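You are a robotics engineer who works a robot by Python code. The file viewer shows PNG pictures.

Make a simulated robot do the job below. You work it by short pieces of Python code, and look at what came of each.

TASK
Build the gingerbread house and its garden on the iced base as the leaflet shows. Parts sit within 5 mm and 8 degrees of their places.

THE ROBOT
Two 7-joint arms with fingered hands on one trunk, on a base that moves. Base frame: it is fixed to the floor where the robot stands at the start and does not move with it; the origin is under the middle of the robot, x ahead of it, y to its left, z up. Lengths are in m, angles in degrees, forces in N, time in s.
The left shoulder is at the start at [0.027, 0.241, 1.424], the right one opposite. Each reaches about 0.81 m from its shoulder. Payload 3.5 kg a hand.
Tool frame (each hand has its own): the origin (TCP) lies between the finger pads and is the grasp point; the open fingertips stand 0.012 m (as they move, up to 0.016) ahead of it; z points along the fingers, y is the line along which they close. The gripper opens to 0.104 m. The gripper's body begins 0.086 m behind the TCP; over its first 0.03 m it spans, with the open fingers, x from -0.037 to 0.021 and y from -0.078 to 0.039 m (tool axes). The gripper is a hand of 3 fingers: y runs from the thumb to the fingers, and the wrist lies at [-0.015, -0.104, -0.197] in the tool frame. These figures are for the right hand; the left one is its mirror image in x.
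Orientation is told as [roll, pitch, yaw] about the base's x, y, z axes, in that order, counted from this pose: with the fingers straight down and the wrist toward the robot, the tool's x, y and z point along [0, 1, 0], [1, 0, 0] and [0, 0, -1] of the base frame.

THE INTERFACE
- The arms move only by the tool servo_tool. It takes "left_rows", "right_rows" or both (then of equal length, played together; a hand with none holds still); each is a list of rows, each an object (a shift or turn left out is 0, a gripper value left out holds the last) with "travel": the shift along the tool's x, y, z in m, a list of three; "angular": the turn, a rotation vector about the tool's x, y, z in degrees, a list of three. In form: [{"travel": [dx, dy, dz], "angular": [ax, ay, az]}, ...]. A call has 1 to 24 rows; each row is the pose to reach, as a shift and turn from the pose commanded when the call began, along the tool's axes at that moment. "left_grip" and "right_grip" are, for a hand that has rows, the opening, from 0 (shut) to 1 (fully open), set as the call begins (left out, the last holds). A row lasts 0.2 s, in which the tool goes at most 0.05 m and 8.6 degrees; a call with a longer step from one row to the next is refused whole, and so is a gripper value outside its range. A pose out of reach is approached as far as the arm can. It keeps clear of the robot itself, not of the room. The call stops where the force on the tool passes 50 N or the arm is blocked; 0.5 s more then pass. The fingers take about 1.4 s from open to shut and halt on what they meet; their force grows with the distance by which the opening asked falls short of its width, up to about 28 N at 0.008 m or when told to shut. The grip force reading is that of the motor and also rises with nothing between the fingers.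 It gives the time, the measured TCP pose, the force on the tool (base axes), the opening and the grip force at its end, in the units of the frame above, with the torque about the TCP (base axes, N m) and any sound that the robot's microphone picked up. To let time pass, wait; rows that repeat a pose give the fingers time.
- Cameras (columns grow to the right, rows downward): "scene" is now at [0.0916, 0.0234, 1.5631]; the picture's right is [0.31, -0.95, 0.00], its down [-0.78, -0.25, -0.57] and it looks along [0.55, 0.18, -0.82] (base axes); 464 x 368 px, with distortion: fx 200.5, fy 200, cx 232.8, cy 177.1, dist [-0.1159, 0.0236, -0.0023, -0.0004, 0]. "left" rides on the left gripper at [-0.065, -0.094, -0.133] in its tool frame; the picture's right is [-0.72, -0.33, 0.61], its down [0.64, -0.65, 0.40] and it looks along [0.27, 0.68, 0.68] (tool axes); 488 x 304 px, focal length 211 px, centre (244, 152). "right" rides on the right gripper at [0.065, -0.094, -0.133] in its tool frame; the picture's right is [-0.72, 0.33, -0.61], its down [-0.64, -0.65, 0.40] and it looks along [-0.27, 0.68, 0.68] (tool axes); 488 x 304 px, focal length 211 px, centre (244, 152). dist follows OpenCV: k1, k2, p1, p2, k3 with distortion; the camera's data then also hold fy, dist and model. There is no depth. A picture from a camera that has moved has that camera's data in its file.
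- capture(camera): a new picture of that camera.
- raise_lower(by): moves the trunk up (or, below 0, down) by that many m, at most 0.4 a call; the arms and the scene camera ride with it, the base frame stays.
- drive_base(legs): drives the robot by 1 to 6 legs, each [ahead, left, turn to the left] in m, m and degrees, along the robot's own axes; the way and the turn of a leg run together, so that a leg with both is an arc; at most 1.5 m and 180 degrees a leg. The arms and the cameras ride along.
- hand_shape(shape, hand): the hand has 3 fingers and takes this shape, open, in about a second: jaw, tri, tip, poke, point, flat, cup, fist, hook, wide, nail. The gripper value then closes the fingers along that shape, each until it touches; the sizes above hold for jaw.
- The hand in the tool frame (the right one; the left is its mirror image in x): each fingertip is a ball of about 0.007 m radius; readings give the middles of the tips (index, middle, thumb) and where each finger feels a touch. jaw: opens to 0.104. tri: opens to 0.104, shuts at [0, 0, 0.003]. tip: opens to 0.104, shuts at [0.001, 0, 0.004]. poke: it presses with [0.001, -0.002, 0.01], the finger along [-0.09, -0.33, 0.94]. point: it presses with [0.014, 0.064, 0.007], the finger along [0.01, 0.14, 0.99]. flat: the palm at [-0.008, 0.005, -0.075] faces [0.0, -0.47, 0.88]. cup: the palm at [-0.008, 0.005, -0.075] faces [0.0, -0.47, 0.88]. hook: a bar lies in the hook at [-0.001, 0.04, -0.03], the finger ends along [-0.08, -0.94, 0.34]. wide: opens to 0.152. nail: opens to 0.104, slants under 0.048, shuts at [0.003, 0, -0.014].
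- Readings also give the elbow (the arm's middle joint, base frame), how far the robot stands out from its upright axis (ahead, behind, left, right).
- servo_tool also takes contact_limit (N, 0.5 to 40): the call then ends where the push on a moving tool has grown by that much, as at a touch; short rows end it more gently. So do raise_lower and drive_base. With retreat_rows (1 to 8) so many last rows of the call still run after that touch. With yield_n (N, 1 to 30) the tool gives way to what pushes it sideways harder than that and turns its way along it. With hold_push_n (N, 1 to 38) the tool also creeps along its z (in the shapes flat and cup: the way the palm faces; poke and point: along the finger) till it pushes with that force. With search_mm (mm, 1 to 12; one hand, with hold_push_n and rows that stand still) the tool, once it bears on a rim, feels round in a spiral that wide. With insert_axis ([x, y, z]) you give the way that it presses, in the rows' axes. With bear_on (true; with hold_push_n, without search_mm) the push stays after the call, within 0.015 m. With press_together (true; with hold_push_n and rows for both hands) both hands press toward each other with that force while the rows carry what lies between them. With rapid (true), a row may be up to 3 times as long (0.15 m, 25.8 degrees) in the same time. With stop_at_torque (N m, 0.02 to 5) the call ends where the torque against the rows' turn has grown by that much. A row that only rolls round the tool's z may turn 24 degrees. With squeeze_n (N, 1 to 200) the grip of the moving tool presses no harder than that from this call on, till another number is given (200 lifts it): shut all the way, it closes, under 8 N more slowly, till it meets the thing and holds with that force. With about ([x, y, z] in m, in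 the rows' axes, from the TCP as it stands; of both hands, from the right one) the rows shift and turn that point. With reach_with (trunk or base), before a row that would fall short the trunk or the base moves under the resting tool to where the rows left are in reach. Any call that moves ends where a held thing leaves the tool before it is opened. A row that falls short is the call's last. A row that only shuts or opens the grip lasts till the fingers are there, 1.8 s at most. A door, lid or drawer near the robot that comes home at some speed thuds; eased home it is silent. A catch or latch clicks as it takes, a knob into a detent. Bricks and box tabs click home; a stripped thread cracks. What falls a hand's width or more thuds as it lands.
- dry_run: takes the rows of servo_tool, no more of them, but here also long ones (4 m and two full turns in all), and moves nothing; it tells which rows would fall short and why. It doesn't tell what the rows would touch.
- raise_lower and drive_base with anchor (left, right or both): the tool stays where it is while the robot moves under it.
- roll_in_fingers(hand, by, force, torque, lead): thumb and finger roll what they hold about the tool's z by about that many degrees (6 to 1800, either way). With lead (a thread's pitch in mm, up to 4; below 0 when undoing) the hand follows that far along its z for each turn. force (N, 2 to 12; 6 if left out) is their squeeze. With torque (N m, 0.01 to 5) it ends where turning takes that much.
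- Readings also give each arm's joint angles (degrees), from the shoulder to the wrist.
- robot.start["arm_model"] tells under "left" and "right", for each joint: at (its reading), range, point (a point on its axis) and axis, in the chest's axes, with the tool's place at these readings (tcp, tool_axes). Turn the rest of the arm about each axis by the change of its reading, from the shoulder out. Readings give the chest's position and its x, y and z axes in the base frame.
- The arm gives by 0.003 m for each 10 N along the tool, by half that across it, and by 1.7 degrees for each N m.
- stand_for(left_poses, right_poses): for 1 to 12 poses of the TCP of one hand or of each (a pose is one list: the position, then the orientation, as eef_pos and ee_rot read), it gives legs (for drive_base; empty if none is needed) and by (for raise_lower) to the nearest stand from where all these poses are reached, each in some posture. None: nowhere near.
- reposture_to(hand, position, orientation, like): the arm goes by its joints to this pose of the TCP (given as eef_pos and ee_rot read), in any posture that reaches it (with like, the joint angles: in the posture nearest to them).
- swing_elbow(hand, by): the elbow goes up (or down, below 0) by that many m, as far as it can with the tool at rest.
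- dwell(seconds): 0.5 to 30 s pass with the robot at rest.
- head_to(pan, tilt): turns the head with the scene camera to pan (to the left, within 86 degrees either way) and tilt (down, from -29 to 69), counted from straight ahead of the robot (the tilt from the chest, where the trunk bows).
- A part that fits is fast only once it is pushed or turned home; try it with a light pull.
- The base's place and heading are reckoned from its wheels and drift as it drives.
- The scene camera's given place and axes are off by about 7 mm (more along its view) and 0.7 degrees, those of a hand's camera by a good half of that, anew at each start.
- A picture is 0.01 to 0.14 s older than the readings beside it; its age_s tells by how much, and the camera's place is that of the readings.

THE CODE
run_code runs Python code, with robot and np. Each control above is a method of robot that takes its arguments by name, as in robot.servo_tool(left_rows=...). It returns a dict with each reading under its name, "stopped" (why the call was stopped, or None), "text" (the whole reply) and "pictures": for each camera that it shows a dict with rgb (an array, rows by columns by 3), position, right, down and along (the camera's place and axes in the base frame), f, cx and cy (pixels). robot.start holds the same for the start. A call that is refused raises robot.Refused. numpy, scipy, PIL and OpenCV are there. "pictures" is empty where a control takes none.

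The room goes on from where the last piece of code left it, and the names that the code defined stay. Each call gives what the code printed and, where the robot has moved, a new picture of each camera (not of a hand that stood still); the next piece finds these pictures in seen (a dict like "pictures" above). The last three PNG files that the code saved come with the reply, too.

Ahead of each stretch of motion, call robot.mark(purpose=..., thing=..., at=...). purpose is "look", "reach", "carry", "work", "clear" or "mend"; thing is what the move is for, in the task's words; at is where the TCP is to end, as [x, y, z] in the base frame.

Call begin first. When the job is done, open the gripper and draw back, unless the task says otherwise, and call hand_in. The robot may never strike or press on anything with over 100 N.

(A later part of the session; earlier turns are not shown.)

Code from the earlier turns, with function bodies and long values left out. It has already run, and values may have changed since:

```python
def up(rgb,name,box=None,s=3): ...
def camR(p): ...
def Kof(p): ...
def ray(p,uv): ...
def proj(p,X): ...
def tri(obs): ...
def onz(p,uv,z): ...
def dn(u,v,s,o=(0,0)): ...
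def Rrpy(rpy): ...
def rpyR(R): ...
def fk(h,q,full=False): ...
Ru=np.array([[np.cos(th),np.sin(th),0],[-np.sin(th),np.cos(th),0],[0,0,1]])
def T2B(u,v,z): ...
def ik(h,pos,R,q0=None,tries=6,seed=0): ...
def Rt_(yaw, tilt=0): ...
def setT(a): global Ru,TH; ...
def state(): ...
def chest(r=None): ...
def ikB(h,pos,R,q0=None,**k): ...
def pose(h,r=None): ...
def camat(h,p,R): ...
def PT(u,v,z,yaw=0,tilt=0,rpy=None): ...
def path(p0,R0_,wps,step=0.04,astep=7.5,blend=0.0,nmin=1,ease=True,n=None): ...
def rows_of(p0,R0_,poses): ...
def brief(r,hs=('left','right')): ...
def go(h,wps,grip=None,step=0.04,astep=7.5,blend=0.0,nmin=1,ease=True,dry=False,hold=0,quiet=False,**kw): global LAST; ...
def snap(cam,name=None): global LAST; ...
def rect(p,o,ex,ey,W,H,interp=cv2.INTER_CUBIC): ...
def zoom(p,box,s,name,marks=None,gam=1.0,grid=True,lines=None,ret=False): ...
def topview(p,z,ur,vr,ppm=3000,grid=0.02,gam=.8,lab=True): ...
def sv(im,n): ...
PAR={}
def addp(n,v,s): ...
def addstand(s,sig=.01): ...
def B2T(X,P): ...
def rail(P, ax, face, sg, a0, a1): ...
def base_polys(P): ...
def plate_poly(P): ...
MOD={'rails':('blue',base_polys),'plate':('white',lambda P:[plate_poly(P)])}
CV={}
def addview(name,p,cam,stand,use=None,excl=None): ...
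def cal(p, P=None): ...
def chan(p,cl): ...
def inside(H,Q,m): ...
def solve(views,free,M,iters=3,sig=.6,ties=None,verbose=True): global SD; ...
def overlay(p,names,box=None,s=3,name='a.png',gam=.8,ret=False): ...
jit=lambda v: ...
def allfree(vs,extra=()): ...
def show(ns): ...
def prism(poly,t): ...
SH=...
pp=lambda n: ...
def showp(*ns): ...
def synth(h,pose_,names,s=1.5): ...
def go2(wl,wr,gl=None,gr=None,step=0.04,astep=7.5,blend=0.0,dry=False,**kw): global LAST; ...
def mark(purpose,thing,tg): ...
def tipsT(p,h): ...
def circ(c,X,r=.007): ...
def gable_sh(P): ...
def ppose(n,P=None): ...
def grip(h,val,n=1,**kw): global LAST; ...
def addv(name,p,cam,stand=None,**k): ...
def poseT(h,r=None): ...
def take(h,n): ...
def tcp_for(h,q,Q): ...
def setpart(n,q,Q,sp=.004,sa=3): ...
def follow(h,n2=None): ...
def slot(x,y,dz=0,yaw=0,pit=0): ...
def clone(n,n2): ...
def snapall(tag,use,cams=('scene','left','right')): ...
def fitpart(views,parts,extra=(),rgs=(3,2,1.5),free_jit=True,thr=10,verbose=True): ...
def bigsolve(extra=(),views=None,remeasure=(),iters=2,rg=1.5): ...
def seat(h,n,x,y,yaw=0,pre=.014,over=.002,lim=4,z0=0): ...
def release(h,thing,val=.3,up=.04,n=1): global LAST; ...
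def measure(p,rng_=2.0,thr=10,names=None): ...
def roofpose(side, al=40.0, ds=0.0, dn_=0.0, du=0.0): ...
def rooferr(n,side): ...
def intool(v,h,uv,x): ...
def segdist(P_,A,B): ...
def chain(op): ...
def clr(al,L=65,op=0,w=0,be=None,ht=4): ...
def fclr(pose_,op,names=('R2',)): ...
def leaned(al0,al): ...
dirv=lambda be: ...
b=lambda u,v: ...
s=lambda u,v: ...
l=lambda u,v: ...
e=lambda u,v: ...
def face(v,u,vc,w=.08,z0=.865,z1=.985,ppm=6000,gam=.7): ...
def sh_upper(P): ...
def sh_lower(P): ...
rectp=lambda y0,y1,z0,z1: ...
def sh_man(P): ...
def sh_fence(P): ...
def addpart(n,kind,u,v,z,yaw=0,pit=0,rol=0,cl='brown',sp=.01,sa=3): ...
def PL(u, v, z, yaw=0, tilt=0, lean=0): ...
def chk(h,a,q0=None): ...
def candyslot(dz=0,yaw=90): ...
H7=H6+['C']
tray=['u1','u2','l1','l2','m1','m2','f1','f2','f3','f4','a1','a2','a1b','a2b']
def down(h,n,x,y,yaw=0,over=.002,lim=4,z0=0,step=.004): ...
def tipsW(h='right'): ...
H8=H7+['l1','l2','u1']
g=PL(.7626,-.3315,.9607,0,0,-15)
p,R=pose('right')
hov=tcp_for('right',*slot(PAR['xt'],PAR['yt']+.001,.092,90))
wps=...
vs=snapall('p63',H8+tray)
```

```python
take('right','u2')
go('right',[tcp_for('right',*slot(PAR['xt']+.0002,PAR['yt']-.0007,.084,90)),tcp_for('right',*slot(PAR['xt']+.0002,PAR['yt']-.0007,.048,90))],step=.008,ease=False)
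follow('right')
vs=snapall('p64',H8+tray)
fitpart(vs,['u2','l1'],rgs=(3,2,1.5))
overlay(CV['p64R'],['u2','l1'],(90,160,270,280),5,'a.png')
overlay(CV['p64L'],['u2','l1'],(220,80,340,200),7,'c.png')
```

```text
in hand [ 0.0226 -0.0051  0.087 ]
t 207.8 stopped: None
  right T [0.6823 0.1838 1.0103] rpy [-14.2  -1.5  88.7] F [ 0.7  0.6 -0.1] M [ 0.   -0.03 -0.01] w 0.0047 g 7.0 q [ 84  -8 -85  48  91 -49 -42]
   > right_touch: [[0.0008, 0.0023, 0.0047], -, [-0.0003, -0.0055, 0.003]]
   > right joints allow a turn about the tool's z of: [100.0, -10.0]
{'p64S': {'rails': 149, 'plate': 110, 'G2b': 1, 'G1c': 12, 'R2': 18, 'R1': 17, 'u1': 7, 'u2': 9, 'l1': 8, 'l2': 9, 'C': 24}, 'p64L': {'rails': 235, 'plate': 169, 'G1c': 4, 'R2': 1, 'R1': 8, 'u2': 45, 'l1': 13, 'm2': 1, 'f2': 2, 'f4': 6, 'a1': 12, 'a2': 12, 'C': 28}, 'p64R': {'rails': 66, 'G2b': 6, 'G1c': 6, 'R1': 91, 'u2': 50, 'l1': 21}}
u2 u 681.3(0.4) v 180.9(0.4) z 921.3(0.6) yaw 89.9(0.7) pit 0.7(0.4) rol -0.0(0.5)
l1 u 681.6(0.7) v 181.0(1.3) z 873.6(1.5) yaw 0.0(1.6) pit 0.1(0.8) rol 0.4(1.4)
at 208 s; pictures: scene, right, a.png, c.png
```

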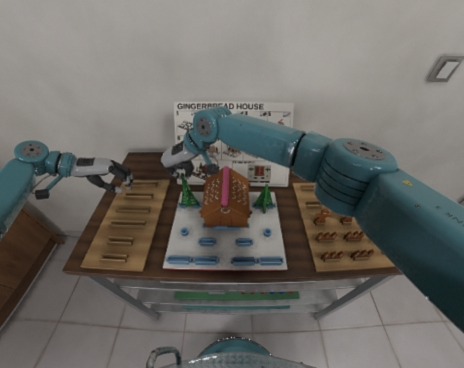

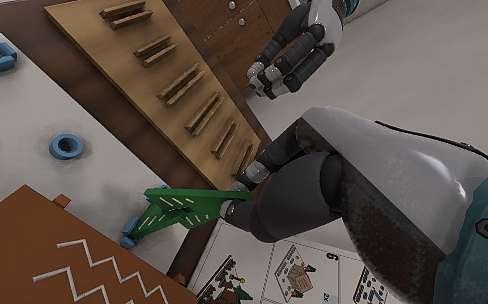

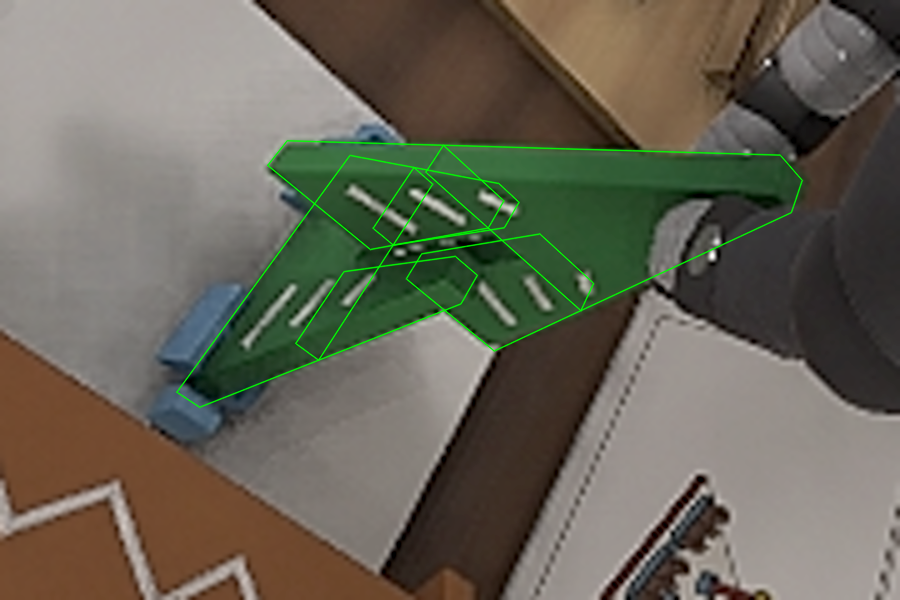

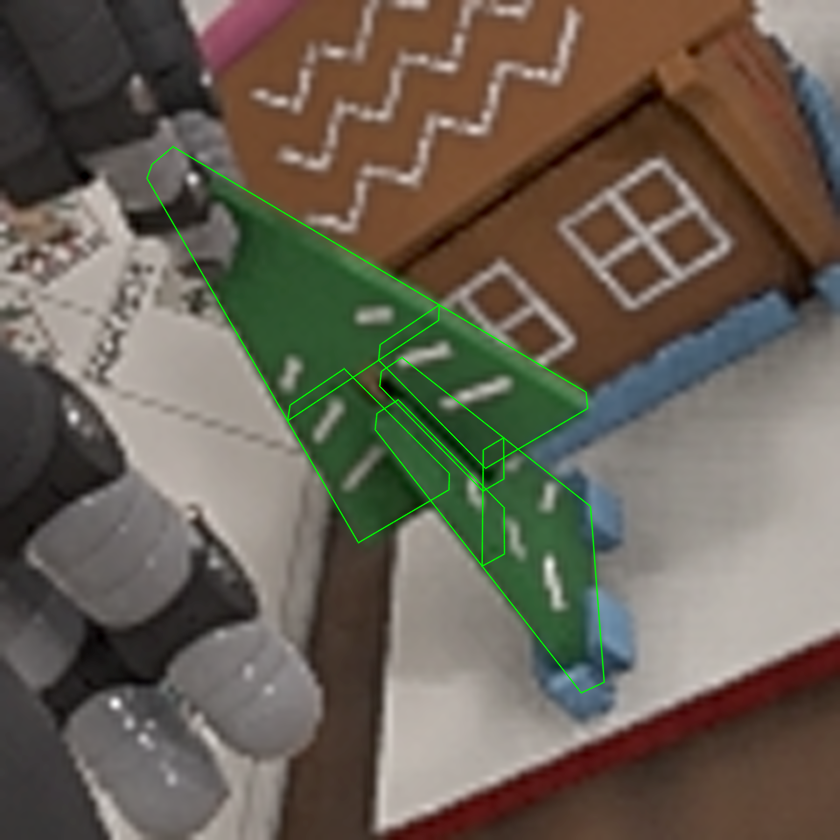

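```python
take('right','u2')
down('right','u2',PAR['xt']+.0002,PAR['yt']-.001,yaw=90,over=.0,lim=3,step=.005)
vs=snapall('p65',H8+tray)
fitpart(vs,['u2'],rgs=(3,2,1.5))
overlay(CV['p65R'],['u2','l1'],(90,160,270,280),5,'a.png')
zoom(CV['p65L'],(220,80,340,200),7,'c.png')
```

```text
in hand [ 0.0227 -0.0052  0.086 ]
t 210.1 stopped: None
  right T [0.6825 0.1834 0.9642] rpy [-14.1  -2.   88.7] F [-0.7  0.8  1.9] M [-0.02  0.03 -0.01] w 0.0046 g 7.0 q [ 79 -10 -85  44  90 -45 -47]
   > right_touch: [[0.0016, 0.0023, 0.0038], -, [0.0002, -0.0045, 0.0029]]
   > right joints allow a turn about the tool's z of: [10.0, -10.0]
part - slot (mm) [-0.1471 -0.0541  2.3227]
{'p65S': {'rails': 149, 'plate': 110, 'G2b': 1, 'G1c': 12, 'R2': 18, 'R1': 16, 'u1': 7, 'u2': 8, 'l1': 6, 'l2': 8, 'f1': 1, 'f4': 1, 'C': 24}, 'p65L': {'rails': 233, 'plate': 167, 'G1c': 3, 'R2': 2, 'R1': 8, 'u2': 38, 'l1': 2, 'm2': 1, 'f2': 2, 'f4': 5, 'a1': 12, 'a2': 12, 'C': 21}, 'p65R': {'rails': 86, 'G2b': 8, 'G1c': 10, 'R1': 134, 'u2': 28, 'l1': 16}}
u2 u 682.1(0.4) v 181.0(0.5) z 875.1(0.6) yaw 91.5(1.1) pit 2.1(0.5) rol -1.5(0.5)
at 210 s; pictures: scene, right, a.png, c.png
```

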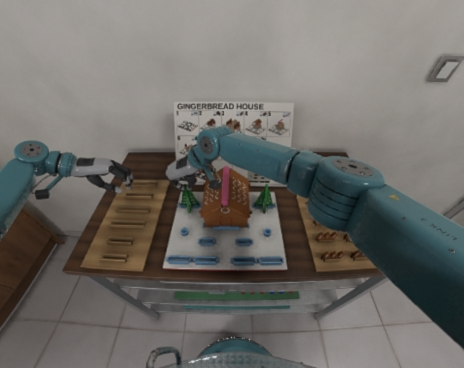

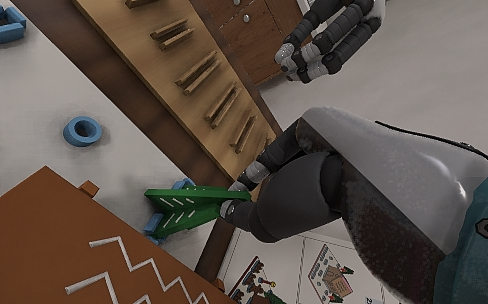

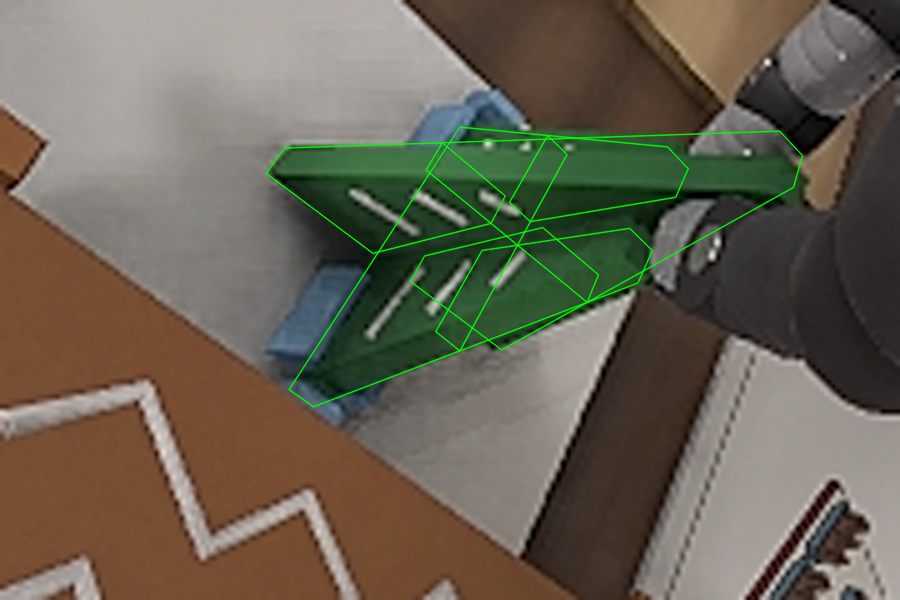

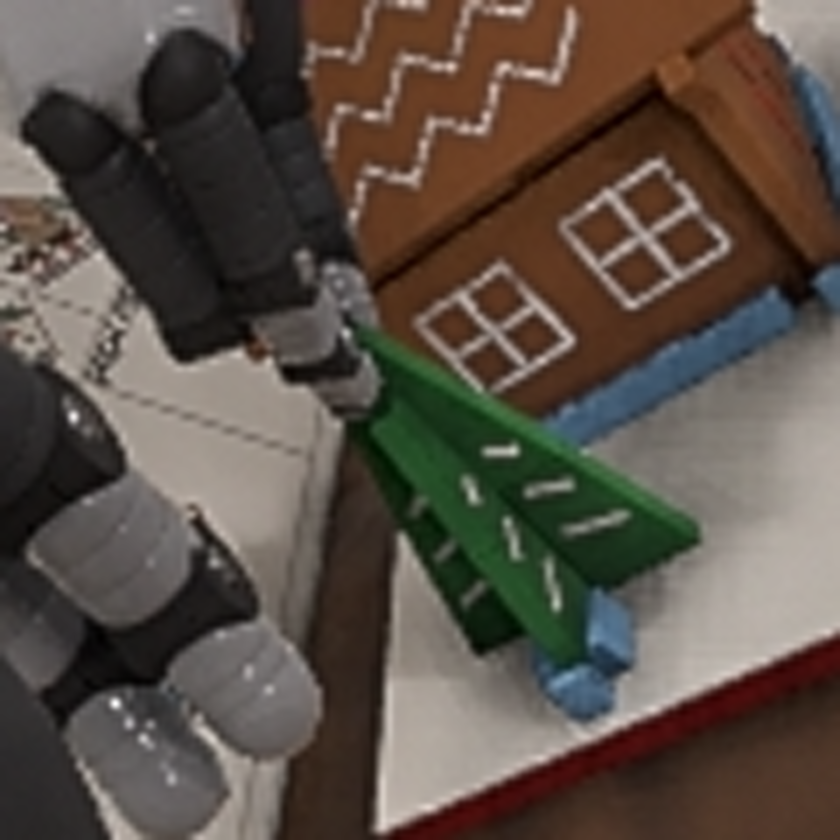

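```python
q0=[70,50,-75,95,50,-60,30]
print('lamps')
for u_ in (.5723,.5024):
    for yw,ln in ((0,0),(0,10),(0,20),(30,0),(-30,10)):
        for z_ in (.947,1.01):
            chk('right',(u_,-.4167,z_,yw,0,ln),q0)
print('left lamp')
for yw,ln in ((0,0),(0,10),(20,0),(30,0),(40,0)):
    chk('right',(.5757,.183,.95,yw,0,ln),[70,0,-80,70,40,-60,70])
print('men')
for (u_,v_) in ((.612,-.241),(.612,-.331),(.5457,.113),(.5457,.002)):
    for ln in (-15,-10,0):
        chk('right',(u_,v_,.935,90,0,ln),[75,30,-75,80,100,-57,-55])
for n in ('m1','a1','a1b','f1'):
    print(n)
    for V in MOD[n][1](PAR):
        W=(V-ppose(n if n!='a1b' else 'a1')[0])*1e3;print('  ',W.min(0).round(1),W.max(0).round(1))
```

```text
lamps
right (0.5723, -0.4167, 0.947, 0, 0, 0) err 0.0000 [ 55  86 -73 109  56 -37  39] wrist [ 0.468 -0.432  1.144]
right (0.5723, -0.4167, 1.01, 0, 0, 0) err 0.0000 [ 62  90 -70 113  66 -46  33] wrist [ 0.468 -0.432  1.207]
right (0.5723, -0.4167, 0.947, 0, 0, 10) err 0.0002 [ 53  88 -72 103  78 -29  24] wrist [ 0.468 -0.466  1.138]
right (0.5723, -0.4167, 1.01, 0, 0, 10) err 0.0002 [ 60  92 -69 107  83 -39  22] wrist [ 0.468 -0.466  1.201]
right (0.5723, -0.4167, 0.947, 0, 0, 20) err 0.0000 [ 51  87 -72  96 107 -26   0] wrist [ 0.468 -0.498  1.127]
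right (0.5723, -0.4167, 1.01, 0, 0, 20) err 0.0000 [ 58  92 -69 101 105 -35   6] wrist [ 0.468 -0.498  1.19 ]
right (0.5723, -0.4167, 0.947, 30, 0, 0) err 0.0000 [ 59  85 -75  96 103 -35 -29] wrist [ 0.49  -0.482  1.144]
right (0.5723, -0.4167, 1.01, 30, 0, 0) err 0.0000 [ 65  88 -72 100 102 -45 -25] wrist [ 0.49  -0.482  1.207]
right (0.5723, -0.4167, 0.947, -30, 0, 10) err 0.0001 [ 50  86 -70 114  39 -48  84] wrist [ 0.458 -0.407  1.138]
right (0.5723, -0.4167, 1.01, -30, 0, 10) err 0.0000 [ 58  90 -67 118  50 -54  77] wrist [ 0.458 -0.407  1.201]
right (0.5024, -0.4167, 0.947, 0, 0, 0) err 0.0001 [ 51  99 -77 121  46 -31  51] wrist [ 0.398 -0.432  1.144]
right (0.5024, -0.4167, 1.01, 0, 0, 0) err 0.0000 [ 58 104 -73 126  62 -38  39] wrist [ 0.398 -0.432  1.207]
right (0.5024, -0.4167, 0.947, 0, 0, 10) err 0.0001 [ 47 100 -75 115  71 -20  32] wrist [ 0.398 -0.466  1.138]
right (0.5024, -0.4167, 1.01, 0, 0, 10) err 0.0000 [ 55 105 -72 120  84 -29  23] wrist [ 0.398 -0.466  1.201]
right (0.5024, -0.4167, 0.947, 0, 0, 20) err 0.0001 [ 49  99 -80 108 116 -17  -8] wrist [ 0.398 -0.498  1.127]
right (0.5024, -0.4167, 1.01, 0, 0, 20) err 0.0000 [ 57 105 -76 113 112 -27   0] wrist [ 0.398 -0.498  1.19 ]
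right (0.5024, -0.4167, 0.947, 30, 0, 0) err 0.0000 [ 55  97 -79 109 105 -27 -31] wrist [ 0.42  -0.482  1.144]
right (0.5024, -0.4167, 1.01, 30, 0, 0) err 0.0001 [ 62 102 -75 113 106 -37 -27] wrist [ 0.42  -0.482  1.207]
right (0.5024, -0.4167, 0.947, -30, 0, 10) err 0.0000 [ 46  98 -75 126  29 -43  96] wrist [ 0.388 -0.407  1.138]
right (0.5024, -0.4167, 1.01, -30, 0, 10) err 0.0000 [ 54 104 -71 131  45 -47  85] wrist [ 0.388 -0.407  1.201]
left lamp
right (0.5757, 0.183, 0.95, 0, 0, 0) err 0.0001 [ 71 -14 -89  75  29 -90  89] wrist [0.472 0.168 1.147]
right (0.5757, 0.183, 0.95, 0, 0, 10) err 0.0001 [ 68  -7 -87  83  26 -84  93] wrist [0.472 0.134 1.141]
right (0.5757, 0.183, 0.95, 20, 0, 0) err 0.0000 [ 73  -7 -90  82  33 -77  73] wrist [0.483 0.133 1.147]
right (0.5757, 0.183, 0.95, 30, 0, 0) err 0.0000 [ 73  -4 -90  83  36 -71  64] wrist [0.493 0.118 1.147]
right (0.5757, 0.183, 0.95, 40, 0, 0) err 0.0000 [ 74  -2 -90  83  41 -64  53] wrist [0.506 0.105 1.147]
men
right (0.612, -0.241, 0.935, 90, 0, -15) err 0.0000 [ 62  61 -72  93 105 -52 -77] wrist [ 0.576 -0.345  1.129]
right (0.612, -0.241, 0.935, 90, 0, -10) err 0.0003 [ 64  58 -72  88 107 -58 -76] wrist [ 0.593 -0.345  1.132]
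right (0.612, -0.241, 0.935, 90, 0, 0) err 0.0002 [ 67  52 -73  78 111 -69 -75] wrist [ 0.627 -0.345  1.132]
right (0.612, -0.331, 0.935, 90, 0, -15) err 0.0001 [ 60  66 -69  82 116 -59 -95] wrist [ 0.576 -0.435  1.129]
right (0.612, -0.331, 0.935, 90, 0, -10) err 0.0001 [ 62  63 -69  77 116 -65 -93] wrist [ 0.593 -0.435  1.132]
right (0.612, -0.331, 0.935, 90, 0, 0) err 0.0001 [ 67  56 -71  65 116 -77 -90] wrist [ 0.627 -0.435  1.132]
right (0.5457, 0.113, 0.935, 90, 0, -15) err 0.0001 [ 73  16 -92  99  57 -48  -6] wrist [0.509 0.009 1.129]
right (0.5457, 0.113, 0.935, 90, 0, -10) err 0.0000 [ 74  15 -91  95  66 -47 -10] wrist [0.526 0.009 1.132]
right (0.5457, 0.113, 0.935, 90, 0, 0) err 0.0000 [ 74  13 -89  86  82 -50 -21] wrist [0.561 0.009 1.132]
right (0.5457, 0.002, 0.935, 90, 0, -15) err 0.0000 [ 71  36 -89 111  63 -46 -17] wrist [ 0.509 -0.102  1.129]
right (0.5457, 0.002, 0.935, 90, 0, -10) err 0.0003 [ 72  35 -88 107  71 -47 -21] wrist [ 0.526 -0.102  1.132]
right (0.5457, 0.002, 0.935, 90, 0, 0) err 0.0000 [ 71  32 -85  99  87 -52 -29] wrist [ 0.561 -0.102  1.132]
m1
   [ -3.5 -18.4  -0. ] [ 3.4 18.4 27.9]
   [ -3.6 -10.9  27.9] [ 3.2 10.9 45.4]
   [ -3.6 -23.9  36.5] [ 3.2 23.9 45.4]
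   [ -3.7 -10.6  49.6] [ 3.  10.6 70.3]
a1
   [-4.7 -4.9 -0. ] [ 4.8  4.7 73.8]
a1b
   [-10.  -10.3  63.7] [10.2  9.9 83.9]
f1
   [ -3.1 -27.6  -0. ] [ 3.  27.6 18.9]
   [ -3.1 -27.6  18.8] [  2.7 -14.9  39.2]
   [-3.  -6.4 18.8] [ 2.8  6.4 39.2]
   [-2.9 14.9 18.8] [ 2.9 27.6 39.2]
at 210 s; pictures: none, as the robot has not moved
```

```python
p,R=release('right','upper tree half',.24,up=.04)
go('right',(p,R),step=.015,ease=False,quiet=True)
tray.remove('u2');H8=H7+['l1','l2','u1','u2']
setpart('u2',*slot(PAR['xt'],PAR['yt'],.002,90))
g=PL(.5733,-.4167,.9475,0,0,0)
mark('reach','lamp',g)
wps=[PL(.675,.18,1.065,85,0,-15),PL(.63,-.02,1.07,55,0,-10),PL(.58,-.38,1.02,5,0,0),PL(.5733,-.4167,1.005,0,0,0),PL(.5733,-.4167,.985,0,0,0)]
go('right',wps,step=.045,blend=.8,grip=.33)
vs=snapall('p66',H8+tray)
fitpart(['p66S','p66R'],['a1'],rgs=(3,2,1.5))
overlay(CV['p66R'],tray,None,2,'a.png')
zoom(CV['p66L'],(220,60,400,220),5,'c.png')
```

```text
t 216.6 stopped: None
  right T [ 0.5703 -0.4168  0.9824] rpy [ 0.3 -0.4 -0. ] F [ 0.7  0.1 -0.9] M [ 0.03  0.01 -0.02] w 0.0302 g 0.1 q [ 81  90 -94 112  61 -40  36]
   > right joints allow a turn about the tool's z of: [150.0, -180.0]
{'p66S': {'rails': 163, 'plate': 110, 'G2b': 1, 'G1c': 12, 'R2': 18, 'R1': 18, 'u1': 7, 'u2': 7, 'l1': 6, 'l2': 9, 'a1': 6, 'a1b': 2, 'a2': 6, 'a2b': 4, 'C': 24}, 'p66R': {'m1': 37, 'm2': 20, 'f1': 11, 'f2': 16, 'f4': 13, 'a1': 18, 'a1b': 11, 'a2': 9, 'a2b': 13}}
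a1 u 571.2(1.4) v -416.1(1.1) z 0.0(0.2) yaw 0.0(1.5) pit 0.1(1.1) rol -0.2(0.9)
at 217 s; pictures: scene, right, a.png, c.png
```

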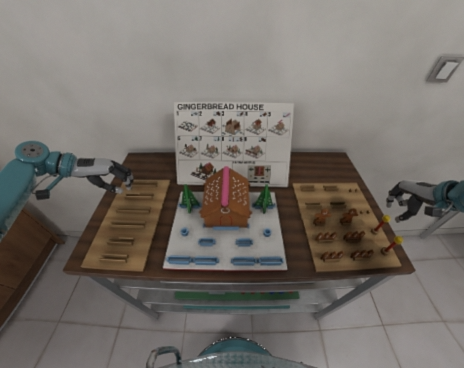

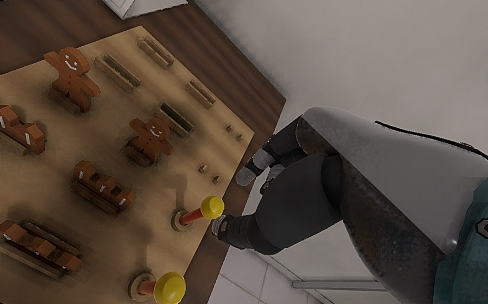

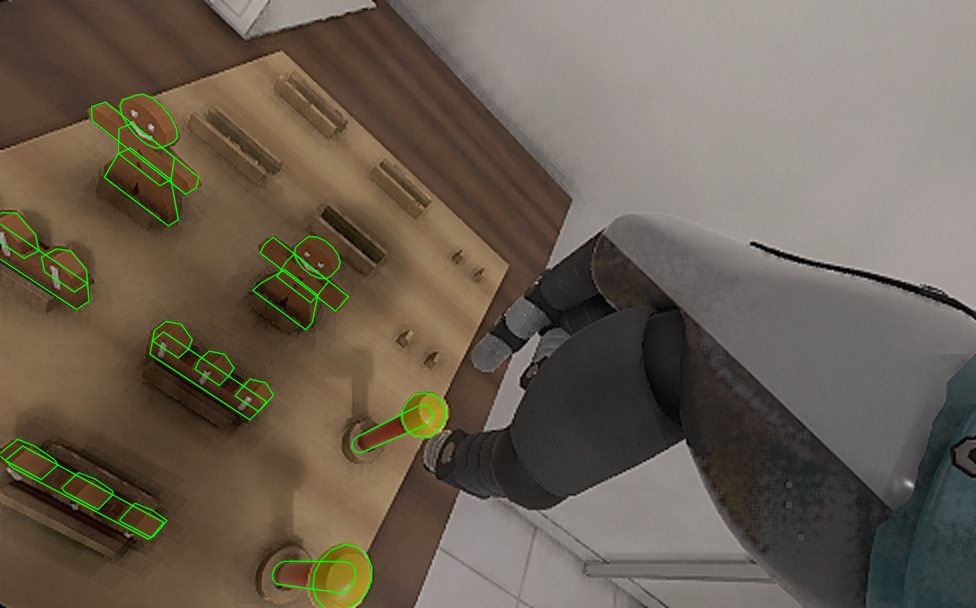

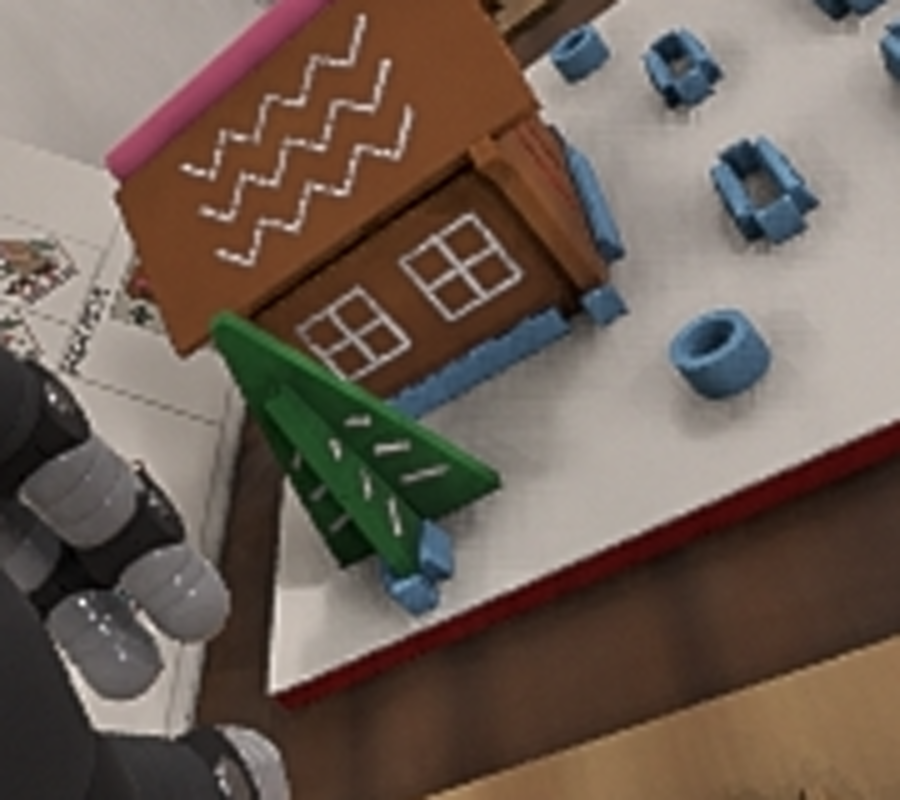

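```python
g=PL(.573,-.4168,.9465,0,0,0)
mark('reach','lamp',g)
go('right',g,step=.012)
print(tipsW().round(4))
vs=snapall('p67',H8+tray,cams=('scene','right'))
fitpart(vs+['p66R'],['a1'],rgs=(3,2,1.5))
overlay(CV['p67R'],['a1','a1b'],(150,130,310,290),5,'a.png')
V=np.vstack(MOD['a1b'][1](PAR));print((V.min(0)+V.max(0))/2)
```

```text
t 218.0 stopped: None
  right T [ 0.5727 -0.418   0.9458] rpy [-0.4  0.2 -0.1] F [-0.2 -0.1 -0.2] M [ 0.01  0.03 -0.01] w 0.0302 g 0.1 q [ 77  86 -97 109  56 -36  40]
   > right joints allow a turn about the tool's z of: [150.0, -10.0]
[[ 0.5973 -0.4173  0.9414]
 [ 0.5688 -0.428   0.9927]
 [ 0.5487 -0.4187  0.9419]]
{'p67S': {'rails': 163, 'plate': 110, 'G2b': 1, 'G1c': 12, 'R2': 18, 'R1': 18, 'u1': 7, 'u2': 7, 'l1': 6, 'l2': 9, 'm1': 1, 'a1': 6, 'a1b': 2, 'a2': 6, 'a2b': 4, 'C': 24}, 'p67R': {'m1': 45, 'm2': 20, 'f1': 10, 'f2': 19, 'f4': 18, 'a1': 22, 'a1b': 14, 'a2': 15, 'a2b': 8}, 'p66R': {'m1': 37, 'm2': 21, 'f1': 11, 'f2': 16, 'f4': 13, 'a1': 16, 'a1b': 10, 'a2': 9, 'a2b': 12}}
a1 u 571.2(1.4) v -415.9(1.0) z 0.0(0.2) yaw -0.0(1.5) pit 0.0(1.1) rol -0.4(0.8)
[ 0.5712 -0.4154  0.9446]
at 218 s; pictures: scene, right, a.png
```

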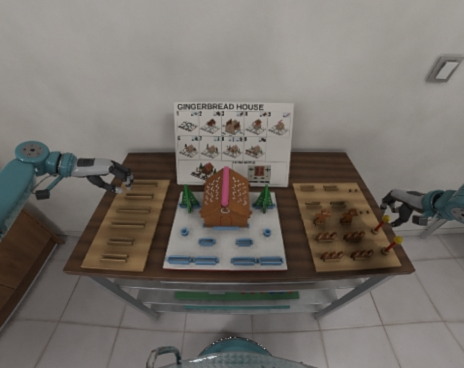

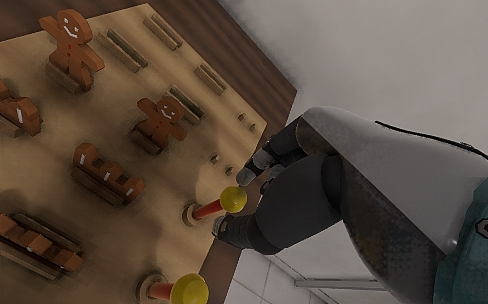

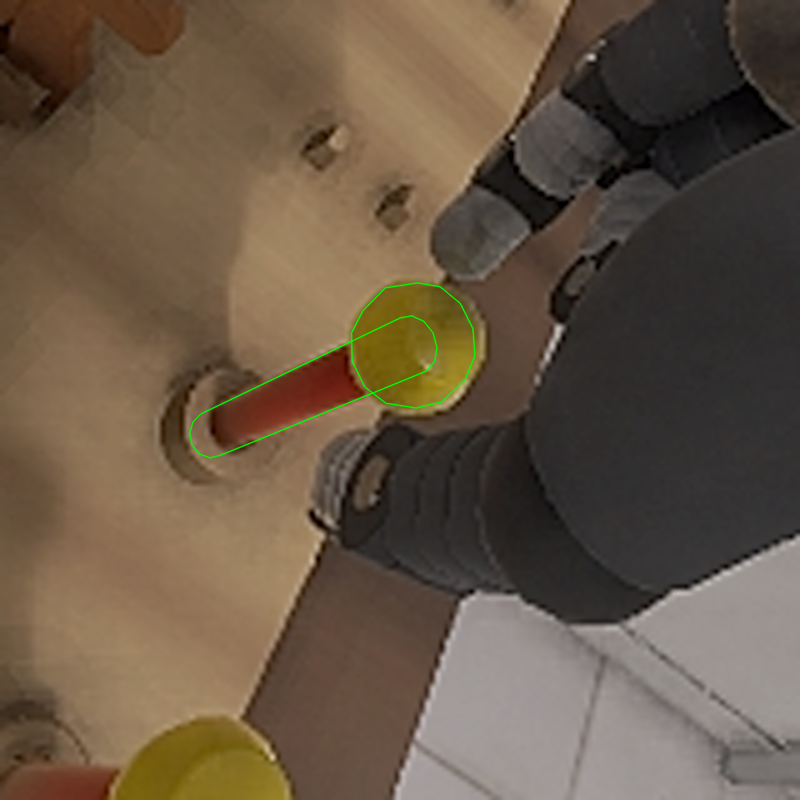

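```python
a=zoom(CV['p67R'],(150,250,230,304),8,'a.png',gam=.6)
zoom(CV['p66R'],(130,180,240,304),7,'b.png',gam=.6)
zoom(CV['p66L'],(295,0,345,45),16,'c.png',gam=.8)
```

```text
at 218 s; pictures: a.png, b.png, c.png
```

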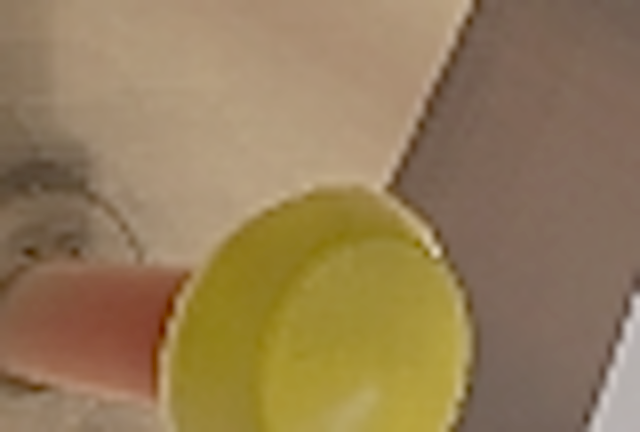

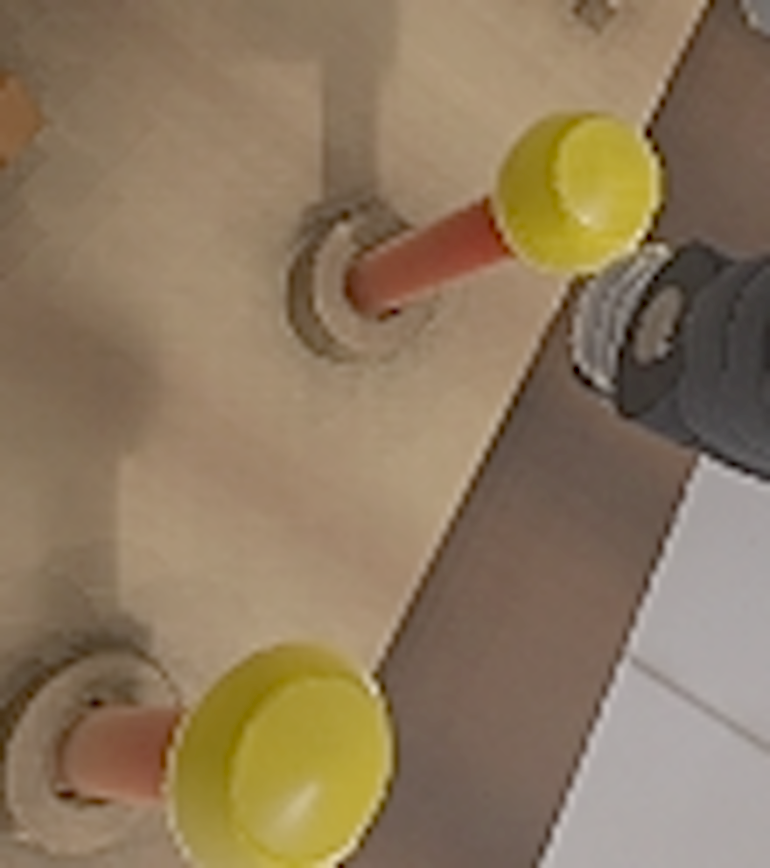

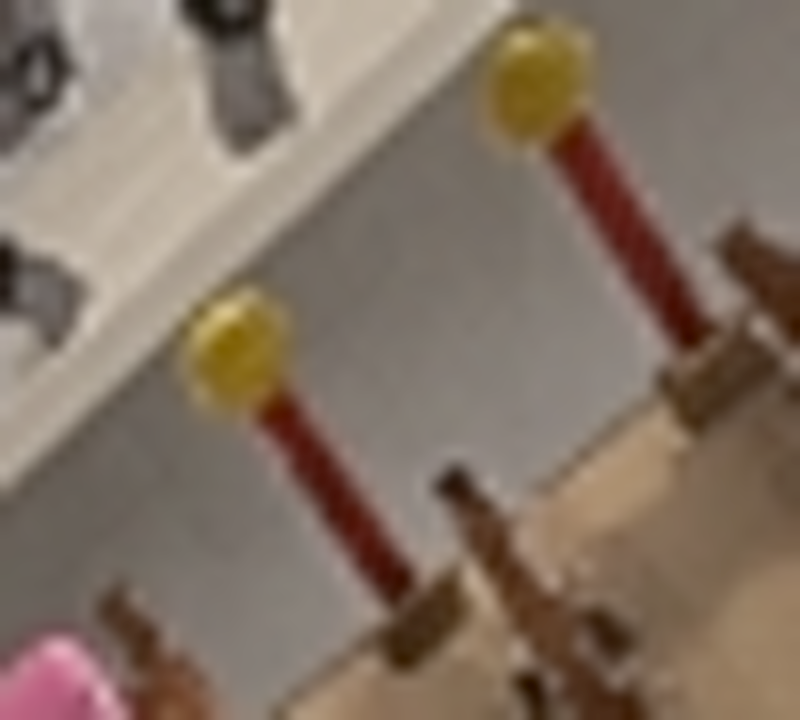

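```python
for k,v_ in dict(gd_r0=.0105,gd_z0=.067,gd_r1=.0075,gd_z1=.078,gd_z2=.081).items(): addp(k,v_,.004)
def ring_(r,z,n=14): a=np.arange(n)*2*np.pi/n;return np.c_[r*np.cos(a),r*np.sin(a),np.full(n,z)]
SH['ball']=lambda P:[np.vstack([ring_(P['gd_r0'],P['gd_z0']),ring_(P['gd_r1'],P['gd_z1']),ring_(P['gd_r1']*.55,P['gd_z2'])])]
for v in ('p66L',): CV[v]['use']=H8+tray
vv=['p66R','p67R','p66L','p66S','p67S']
fitpart(vv,['a1','a2'],extra=['gd_r0','gd_z0','gd_r1','gd_z1','gd_z2'],rgs=(3,2,1.5,1.5))
print({k:(round(PAR[k]*1e3,1),round(SD[k]*1e3,1)) for k in PAR if k.startswith('gd_')})
overlay(CV['p66R'],['a1','a1b','a2','a2b'],(130,180,240,304),7,'b.png')
overlay(CV['p66L'],['a1','a1b','a2','a2b'],(295,0,345,45),16,'c.png')
overlay(CV['p67R'],['a1','a1b'],(170,160,270,250),8,'a.png')
```

```text
{'p66R': {'m1': 37, 'm2': 21, 'f1': 12, 'f2': 16, 'f4': 13, 'a1': 18, 'a1b': 15, 'a2': 10, 'a2b': 21}, 'p67R': {'m1': 43, 'm2': 21, 'f1': 6, 'f2': 18, 'f4': 18, 'a1': 22, 'a1b': 11, 'a2': 16, 'a2b': 15}, 'p66L': {'rails': 232, 'plate': 168, 'G1c': 3, 'R2': 2, 'R1': 20, 'u2': 47, 'l1': 2, 'm2': 1, 'f2': 2, 'f3': 1, 'f4': 4, 'a1': 12, 'a1b': 2, 'a2': 12, 'a2b': 1, 'C': 34}, 'p66S': {'rails': 163, 'plate': 110, 'G2b': 1, 'G1c': 12, 'R2': 18, 'R1': 18, 'u1': 7, 'u2': 7, 'l1': 6, 'l2': 9, 'a1': 6, 'a1b': 2, 'a2': 6, 'a2b': 2, 'C': 24}, 'p67S': {'rails': 163, 'plate': 110, 'G2b': 1, 'G1c': 12, 'R2': 18, 'R1': 18, 'u1': 7, 'u2': 7, 'l1': 6, 'l2': 9, 'm1': 1, 'a1': 7, 'a1b': 2, 'a2': 6, 'a2b': 2, 'C': 24}}
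a1 u 572.3(1.1) v -416.5(0.8) z 0.0(0.2) yaw 0.0(1.5) pit 0.2(1.0) rol 0.3(0.8)
a2 u 502.0(0.5) v -416.5(1.4) z 0.0(0.2) yaw -0.1(1.5) pit 0.3(0.5) rol 0.4(1.1)
{'gd_r0': (np.float64(10.3), np.float64(0.3)), 'gd_z0': (np.float64(68.1), np.float64(1.5)), 'gd_r1': (np.float64(8.8), np.float64(0.6)), 'gd_z1': (np.float64(78.7), np.float64(1.6)), 'gd_z2': (np.float64(81.0), np.float64(4.0))}
at 218 s; pictures: b.png, c.png, a.png
```

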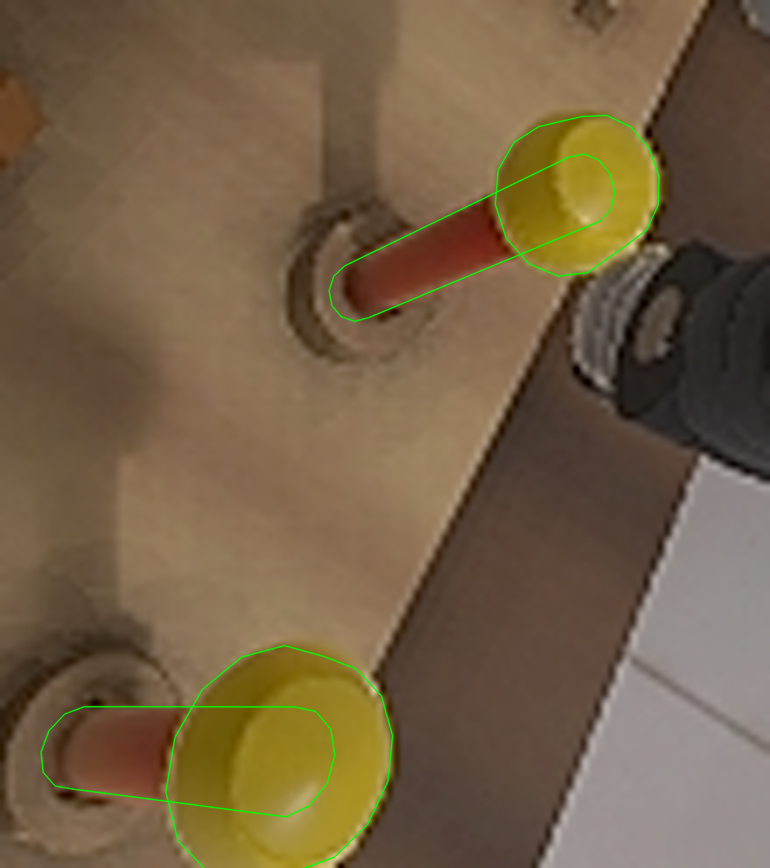

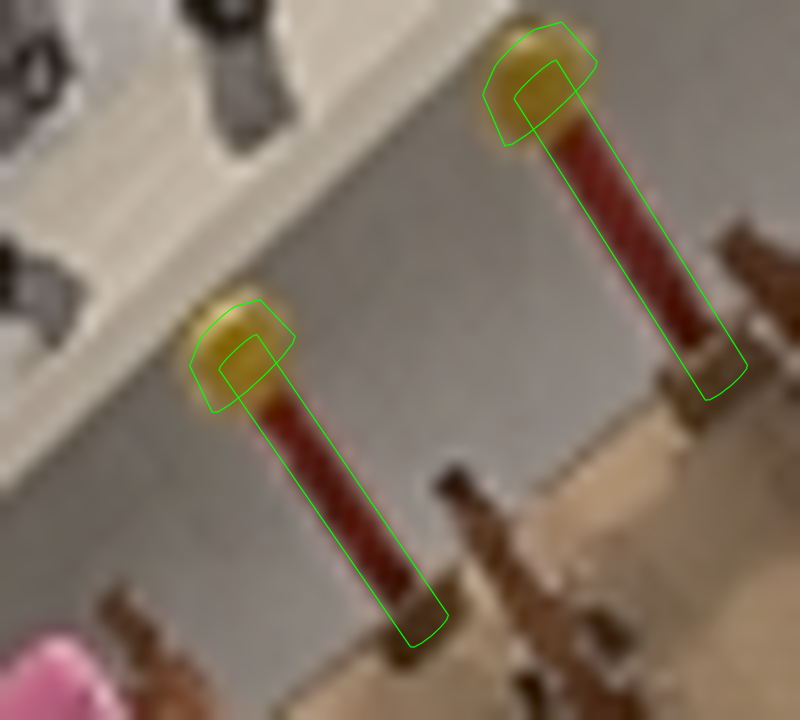

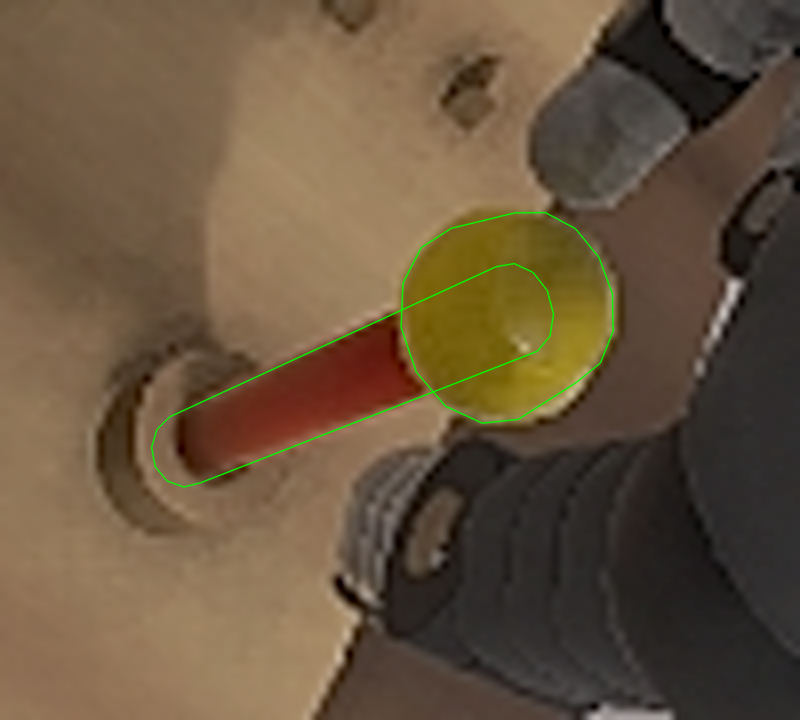

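```python
addp('bl_r',.0102,.002);addp('bl_z',.074,.004)
N_=150;k_=np.arange(N_)+.5;ph=np.arccos(1-2*k_/N_);th=np.pi*(1+5**.5)*k_;US=np.c_[np.sin(ph)*np.cos(th),np.sin(ph)*np.sin(th),np.cos(ph)]
SH['ball']=lambda P:[US*P['bl_r']*1.008+[0,0,P['bl_z']]]
fitpart(vv,['a1','a2'],extra=['bl_r','bl_z'],rgs=(3,2,1.5,1.5))
print({k:(round(PAR[k]*1e3,1),round(SD[k]*1e3,1)) for k in ('bl_r','bl_z')})
overlay(CV['p66R'],['a1','a1b','a2','a2b'],(130,180,240,304),7,'b.png')
overlay(CV['p66L'],['a1','a1b','a2','a2b'],(295,0,345,45),16,'c.png')
overlay(CV['p67R'],['a1','a1b'],(170,160,270,250),8,'a.png')
V=np.vstack(MOD['a1b'][1](PAR));print((V.min(0)+V.max(0))/2, tipsW().round(4))
```

```text
{'p66R': {'m1': 37, 'm2': 21, 'f1': 11, 'f2': 16, 'f4': 13, 'a1': 18, 'a1b': 16, 'a2': 10, 'a2b': 22}, 'p67R': {'m1': 43, 'm2': 21, 'f1': 6, 'f2': 18, 'f4': 18, 'a1': 22, 'a1b': 14, 'a2': 15, 'a2b': 20}, 'p66L': {'rails': 232, 'plate': 168, 'G1c': 3, 'R2': 2, 'R1': 20, 'u2': 47, 'l1': 2, 'm2': 1, 'f2': 2, 'f3': 1, 'f4': 4, 'a1': 12, 'a2': 12, 'C': 34}, 'p66S': {'rails': 163, 'plate': 110, 'G2b': 1, 'G1c': 12, 'R2': 18, 'R1': 18, 'u1': 7, 'u2': 7, 'l1': 6, 'l2': 9, 'a1': 6, 'a2': 6, 'C': 24}, 'p67S': {'rails': 163, 'plate': 110, 'G2b': 1, 'G1c': 12, 'R2': 18, 'R1': 18, 'u1': 7, 'u2': 7, 'l1': 6, 'l2': 9, 'm1': 1, 'a1': 7, 'a2': 6, 'C': 24}}
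a1 u 572.2(1.1) v -416.3(0.8) z -0.0(0.2) yaw 0.1(1.5) pit -0.2(1.0) rol 0.3(0.8)
a2 u 502.0(0.5) v -416.0(1.4) z 0.0(0.2) yaw -0.2(1.5) pit 0.1(0.5) rol 0.4(1.1)
{'bl_r': (np.float64(10.7), np.float64(0.2)), 'bl_z': (np.float64(72.9), np.float64(1.5))}
[ 0.572  -0.4166  0.9437] [[ 0.5973 -0.4173  0.9414]
 [ 0.5688 -0.428   0.9927]
 [ 0.5487 -0.4187  0.9419]]
at 218 s; pictures: b.png, c.png, a.png
```

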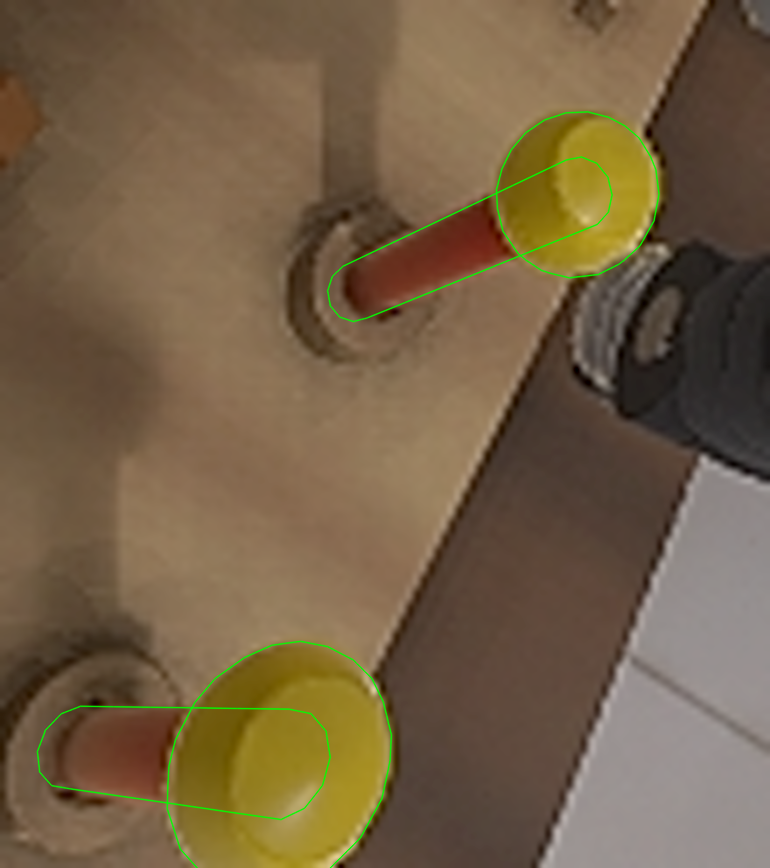

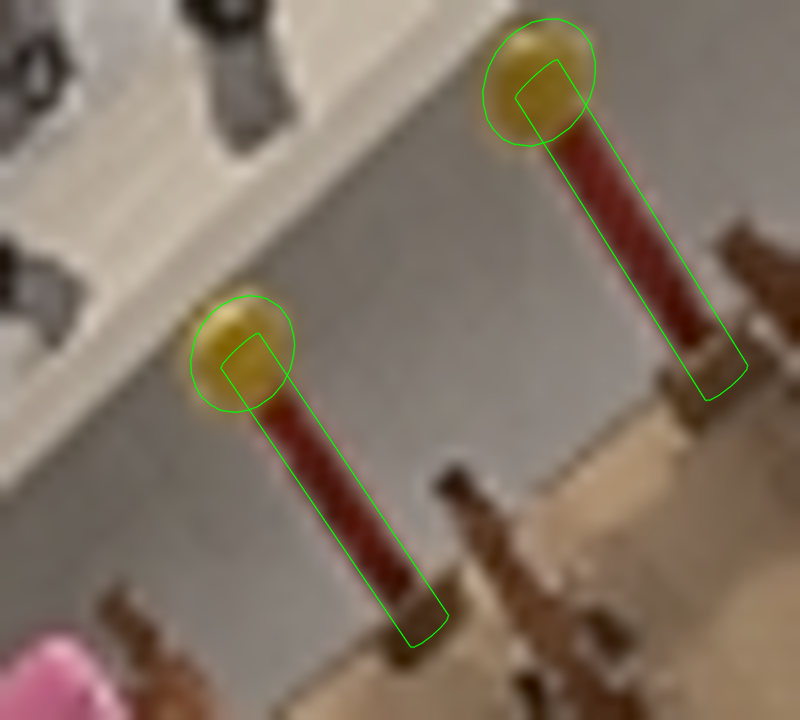

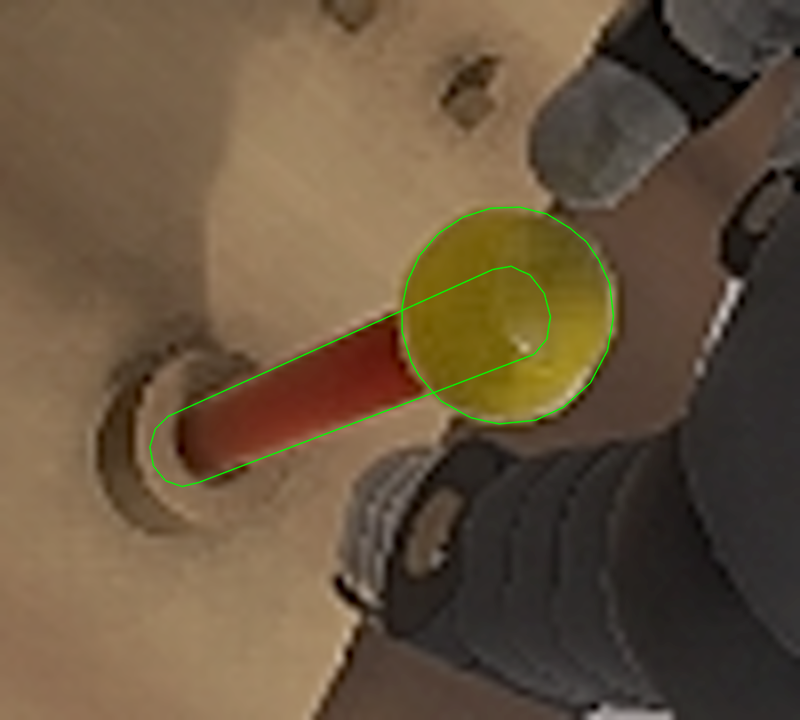

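```python
grip('right',0,squeeze_n=6)
take('right','a1')
p,R=pose('right')
mark('carry','lamp',(Ru.T@(slot(PAR['xl'],PAR['yl'])[0]+[0,0,.076]),R))
go('right',(p+[0,0,.025],R),step=.01,ease=False)
follow('right')
vs=snapall('p68',H8+tray)
fitpart(vs,['a1'],rgs=(3,2,1.5))
overlay(CV['p68R'],['a1','a1b'],(170,160,270,250),8,'a.png')
overlay(CV['p68L'],['a1','a1b','a2','a2b'],(285,0,345,45),14,'c.png')
```

```text
t 219.4 stopped: None
  right T [ 0.5728 -0.418   0.9457] rpy [-0.3  0.1 -0.1] F [1.3 0.4 0.3] M [-0.01 -0.01  0.03] w 0.019 g 6.3 q [ 77  86 -97 109  56 -36  40]
   > left_mean force: [-0.1, -0.11, -0.25]
   > right_mean force: [0.05, 0.02, 0.13]
   > right_touch: [[0.001, 0.0126, 0.0024], -, [0.001, -0.0086, 0.0028]]
   > right joints allow a turn about the tool's z of: [150.0, -10.0]
  tips [[-0.0001, 0.0176, 0.0044], [-0.0094, -0.0029, -0.0511], [0.0005, -0.0141, 0.0031]]
in hand [ 0.0021 -0.0004  0.0749]
t 220.6 stopped: stopped in row 3 (right hand): the held thing left the tool; the commanded pose is now the measured one
  right T [ 0.5724 -0.4165  0.9654] rpy [-0.3  0.1 -0.1] F [-0.1  1.1  0.7] M [ 0.01 -0.    0.02] w 0.0047 g 0.1 q [ 79  88 -94 110  59 -39  38]
   > right joints allow a turn about the tool's z of: [150.0, -10.0]
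   > stopped in row 3 (right hand): the held thing left the tool; the commanded pose is now the measured one
{'p68S': {'rails': 165, 'plate': 110, 'G2b': 1, 'G1c': 12, 'R2': 18, 'R1': 18, 'u1': 7, 'u2': 7, 'l1': 6, 'l2': 9, 'a2': 6, 'C': 24}, 'p68L': {'rails': 231, 'plate': 168, 'G1c': 3, 'R2': 4, 'R1': 20, 'u2': 47, 'l1': 2, 'f2': 2, 'f3': 1, 'f4': 4, 'a2': 12, 'C': 34}, 'p68R': {'m1': 39, 'm2': 23, 'f1': 14, 'f2': 16, 'f4': 18, 'a1': 2, 'a2': 13, 'a2b': 20}}
a1 u 572.0(3.4) v -414.6(2.9) z 890.5(4.0) yaw 0.1(3.0) pit -0.2(2.9) rol 0.4(2.8)
at 221 s; pictures: scene, right, a.png, c.png
```

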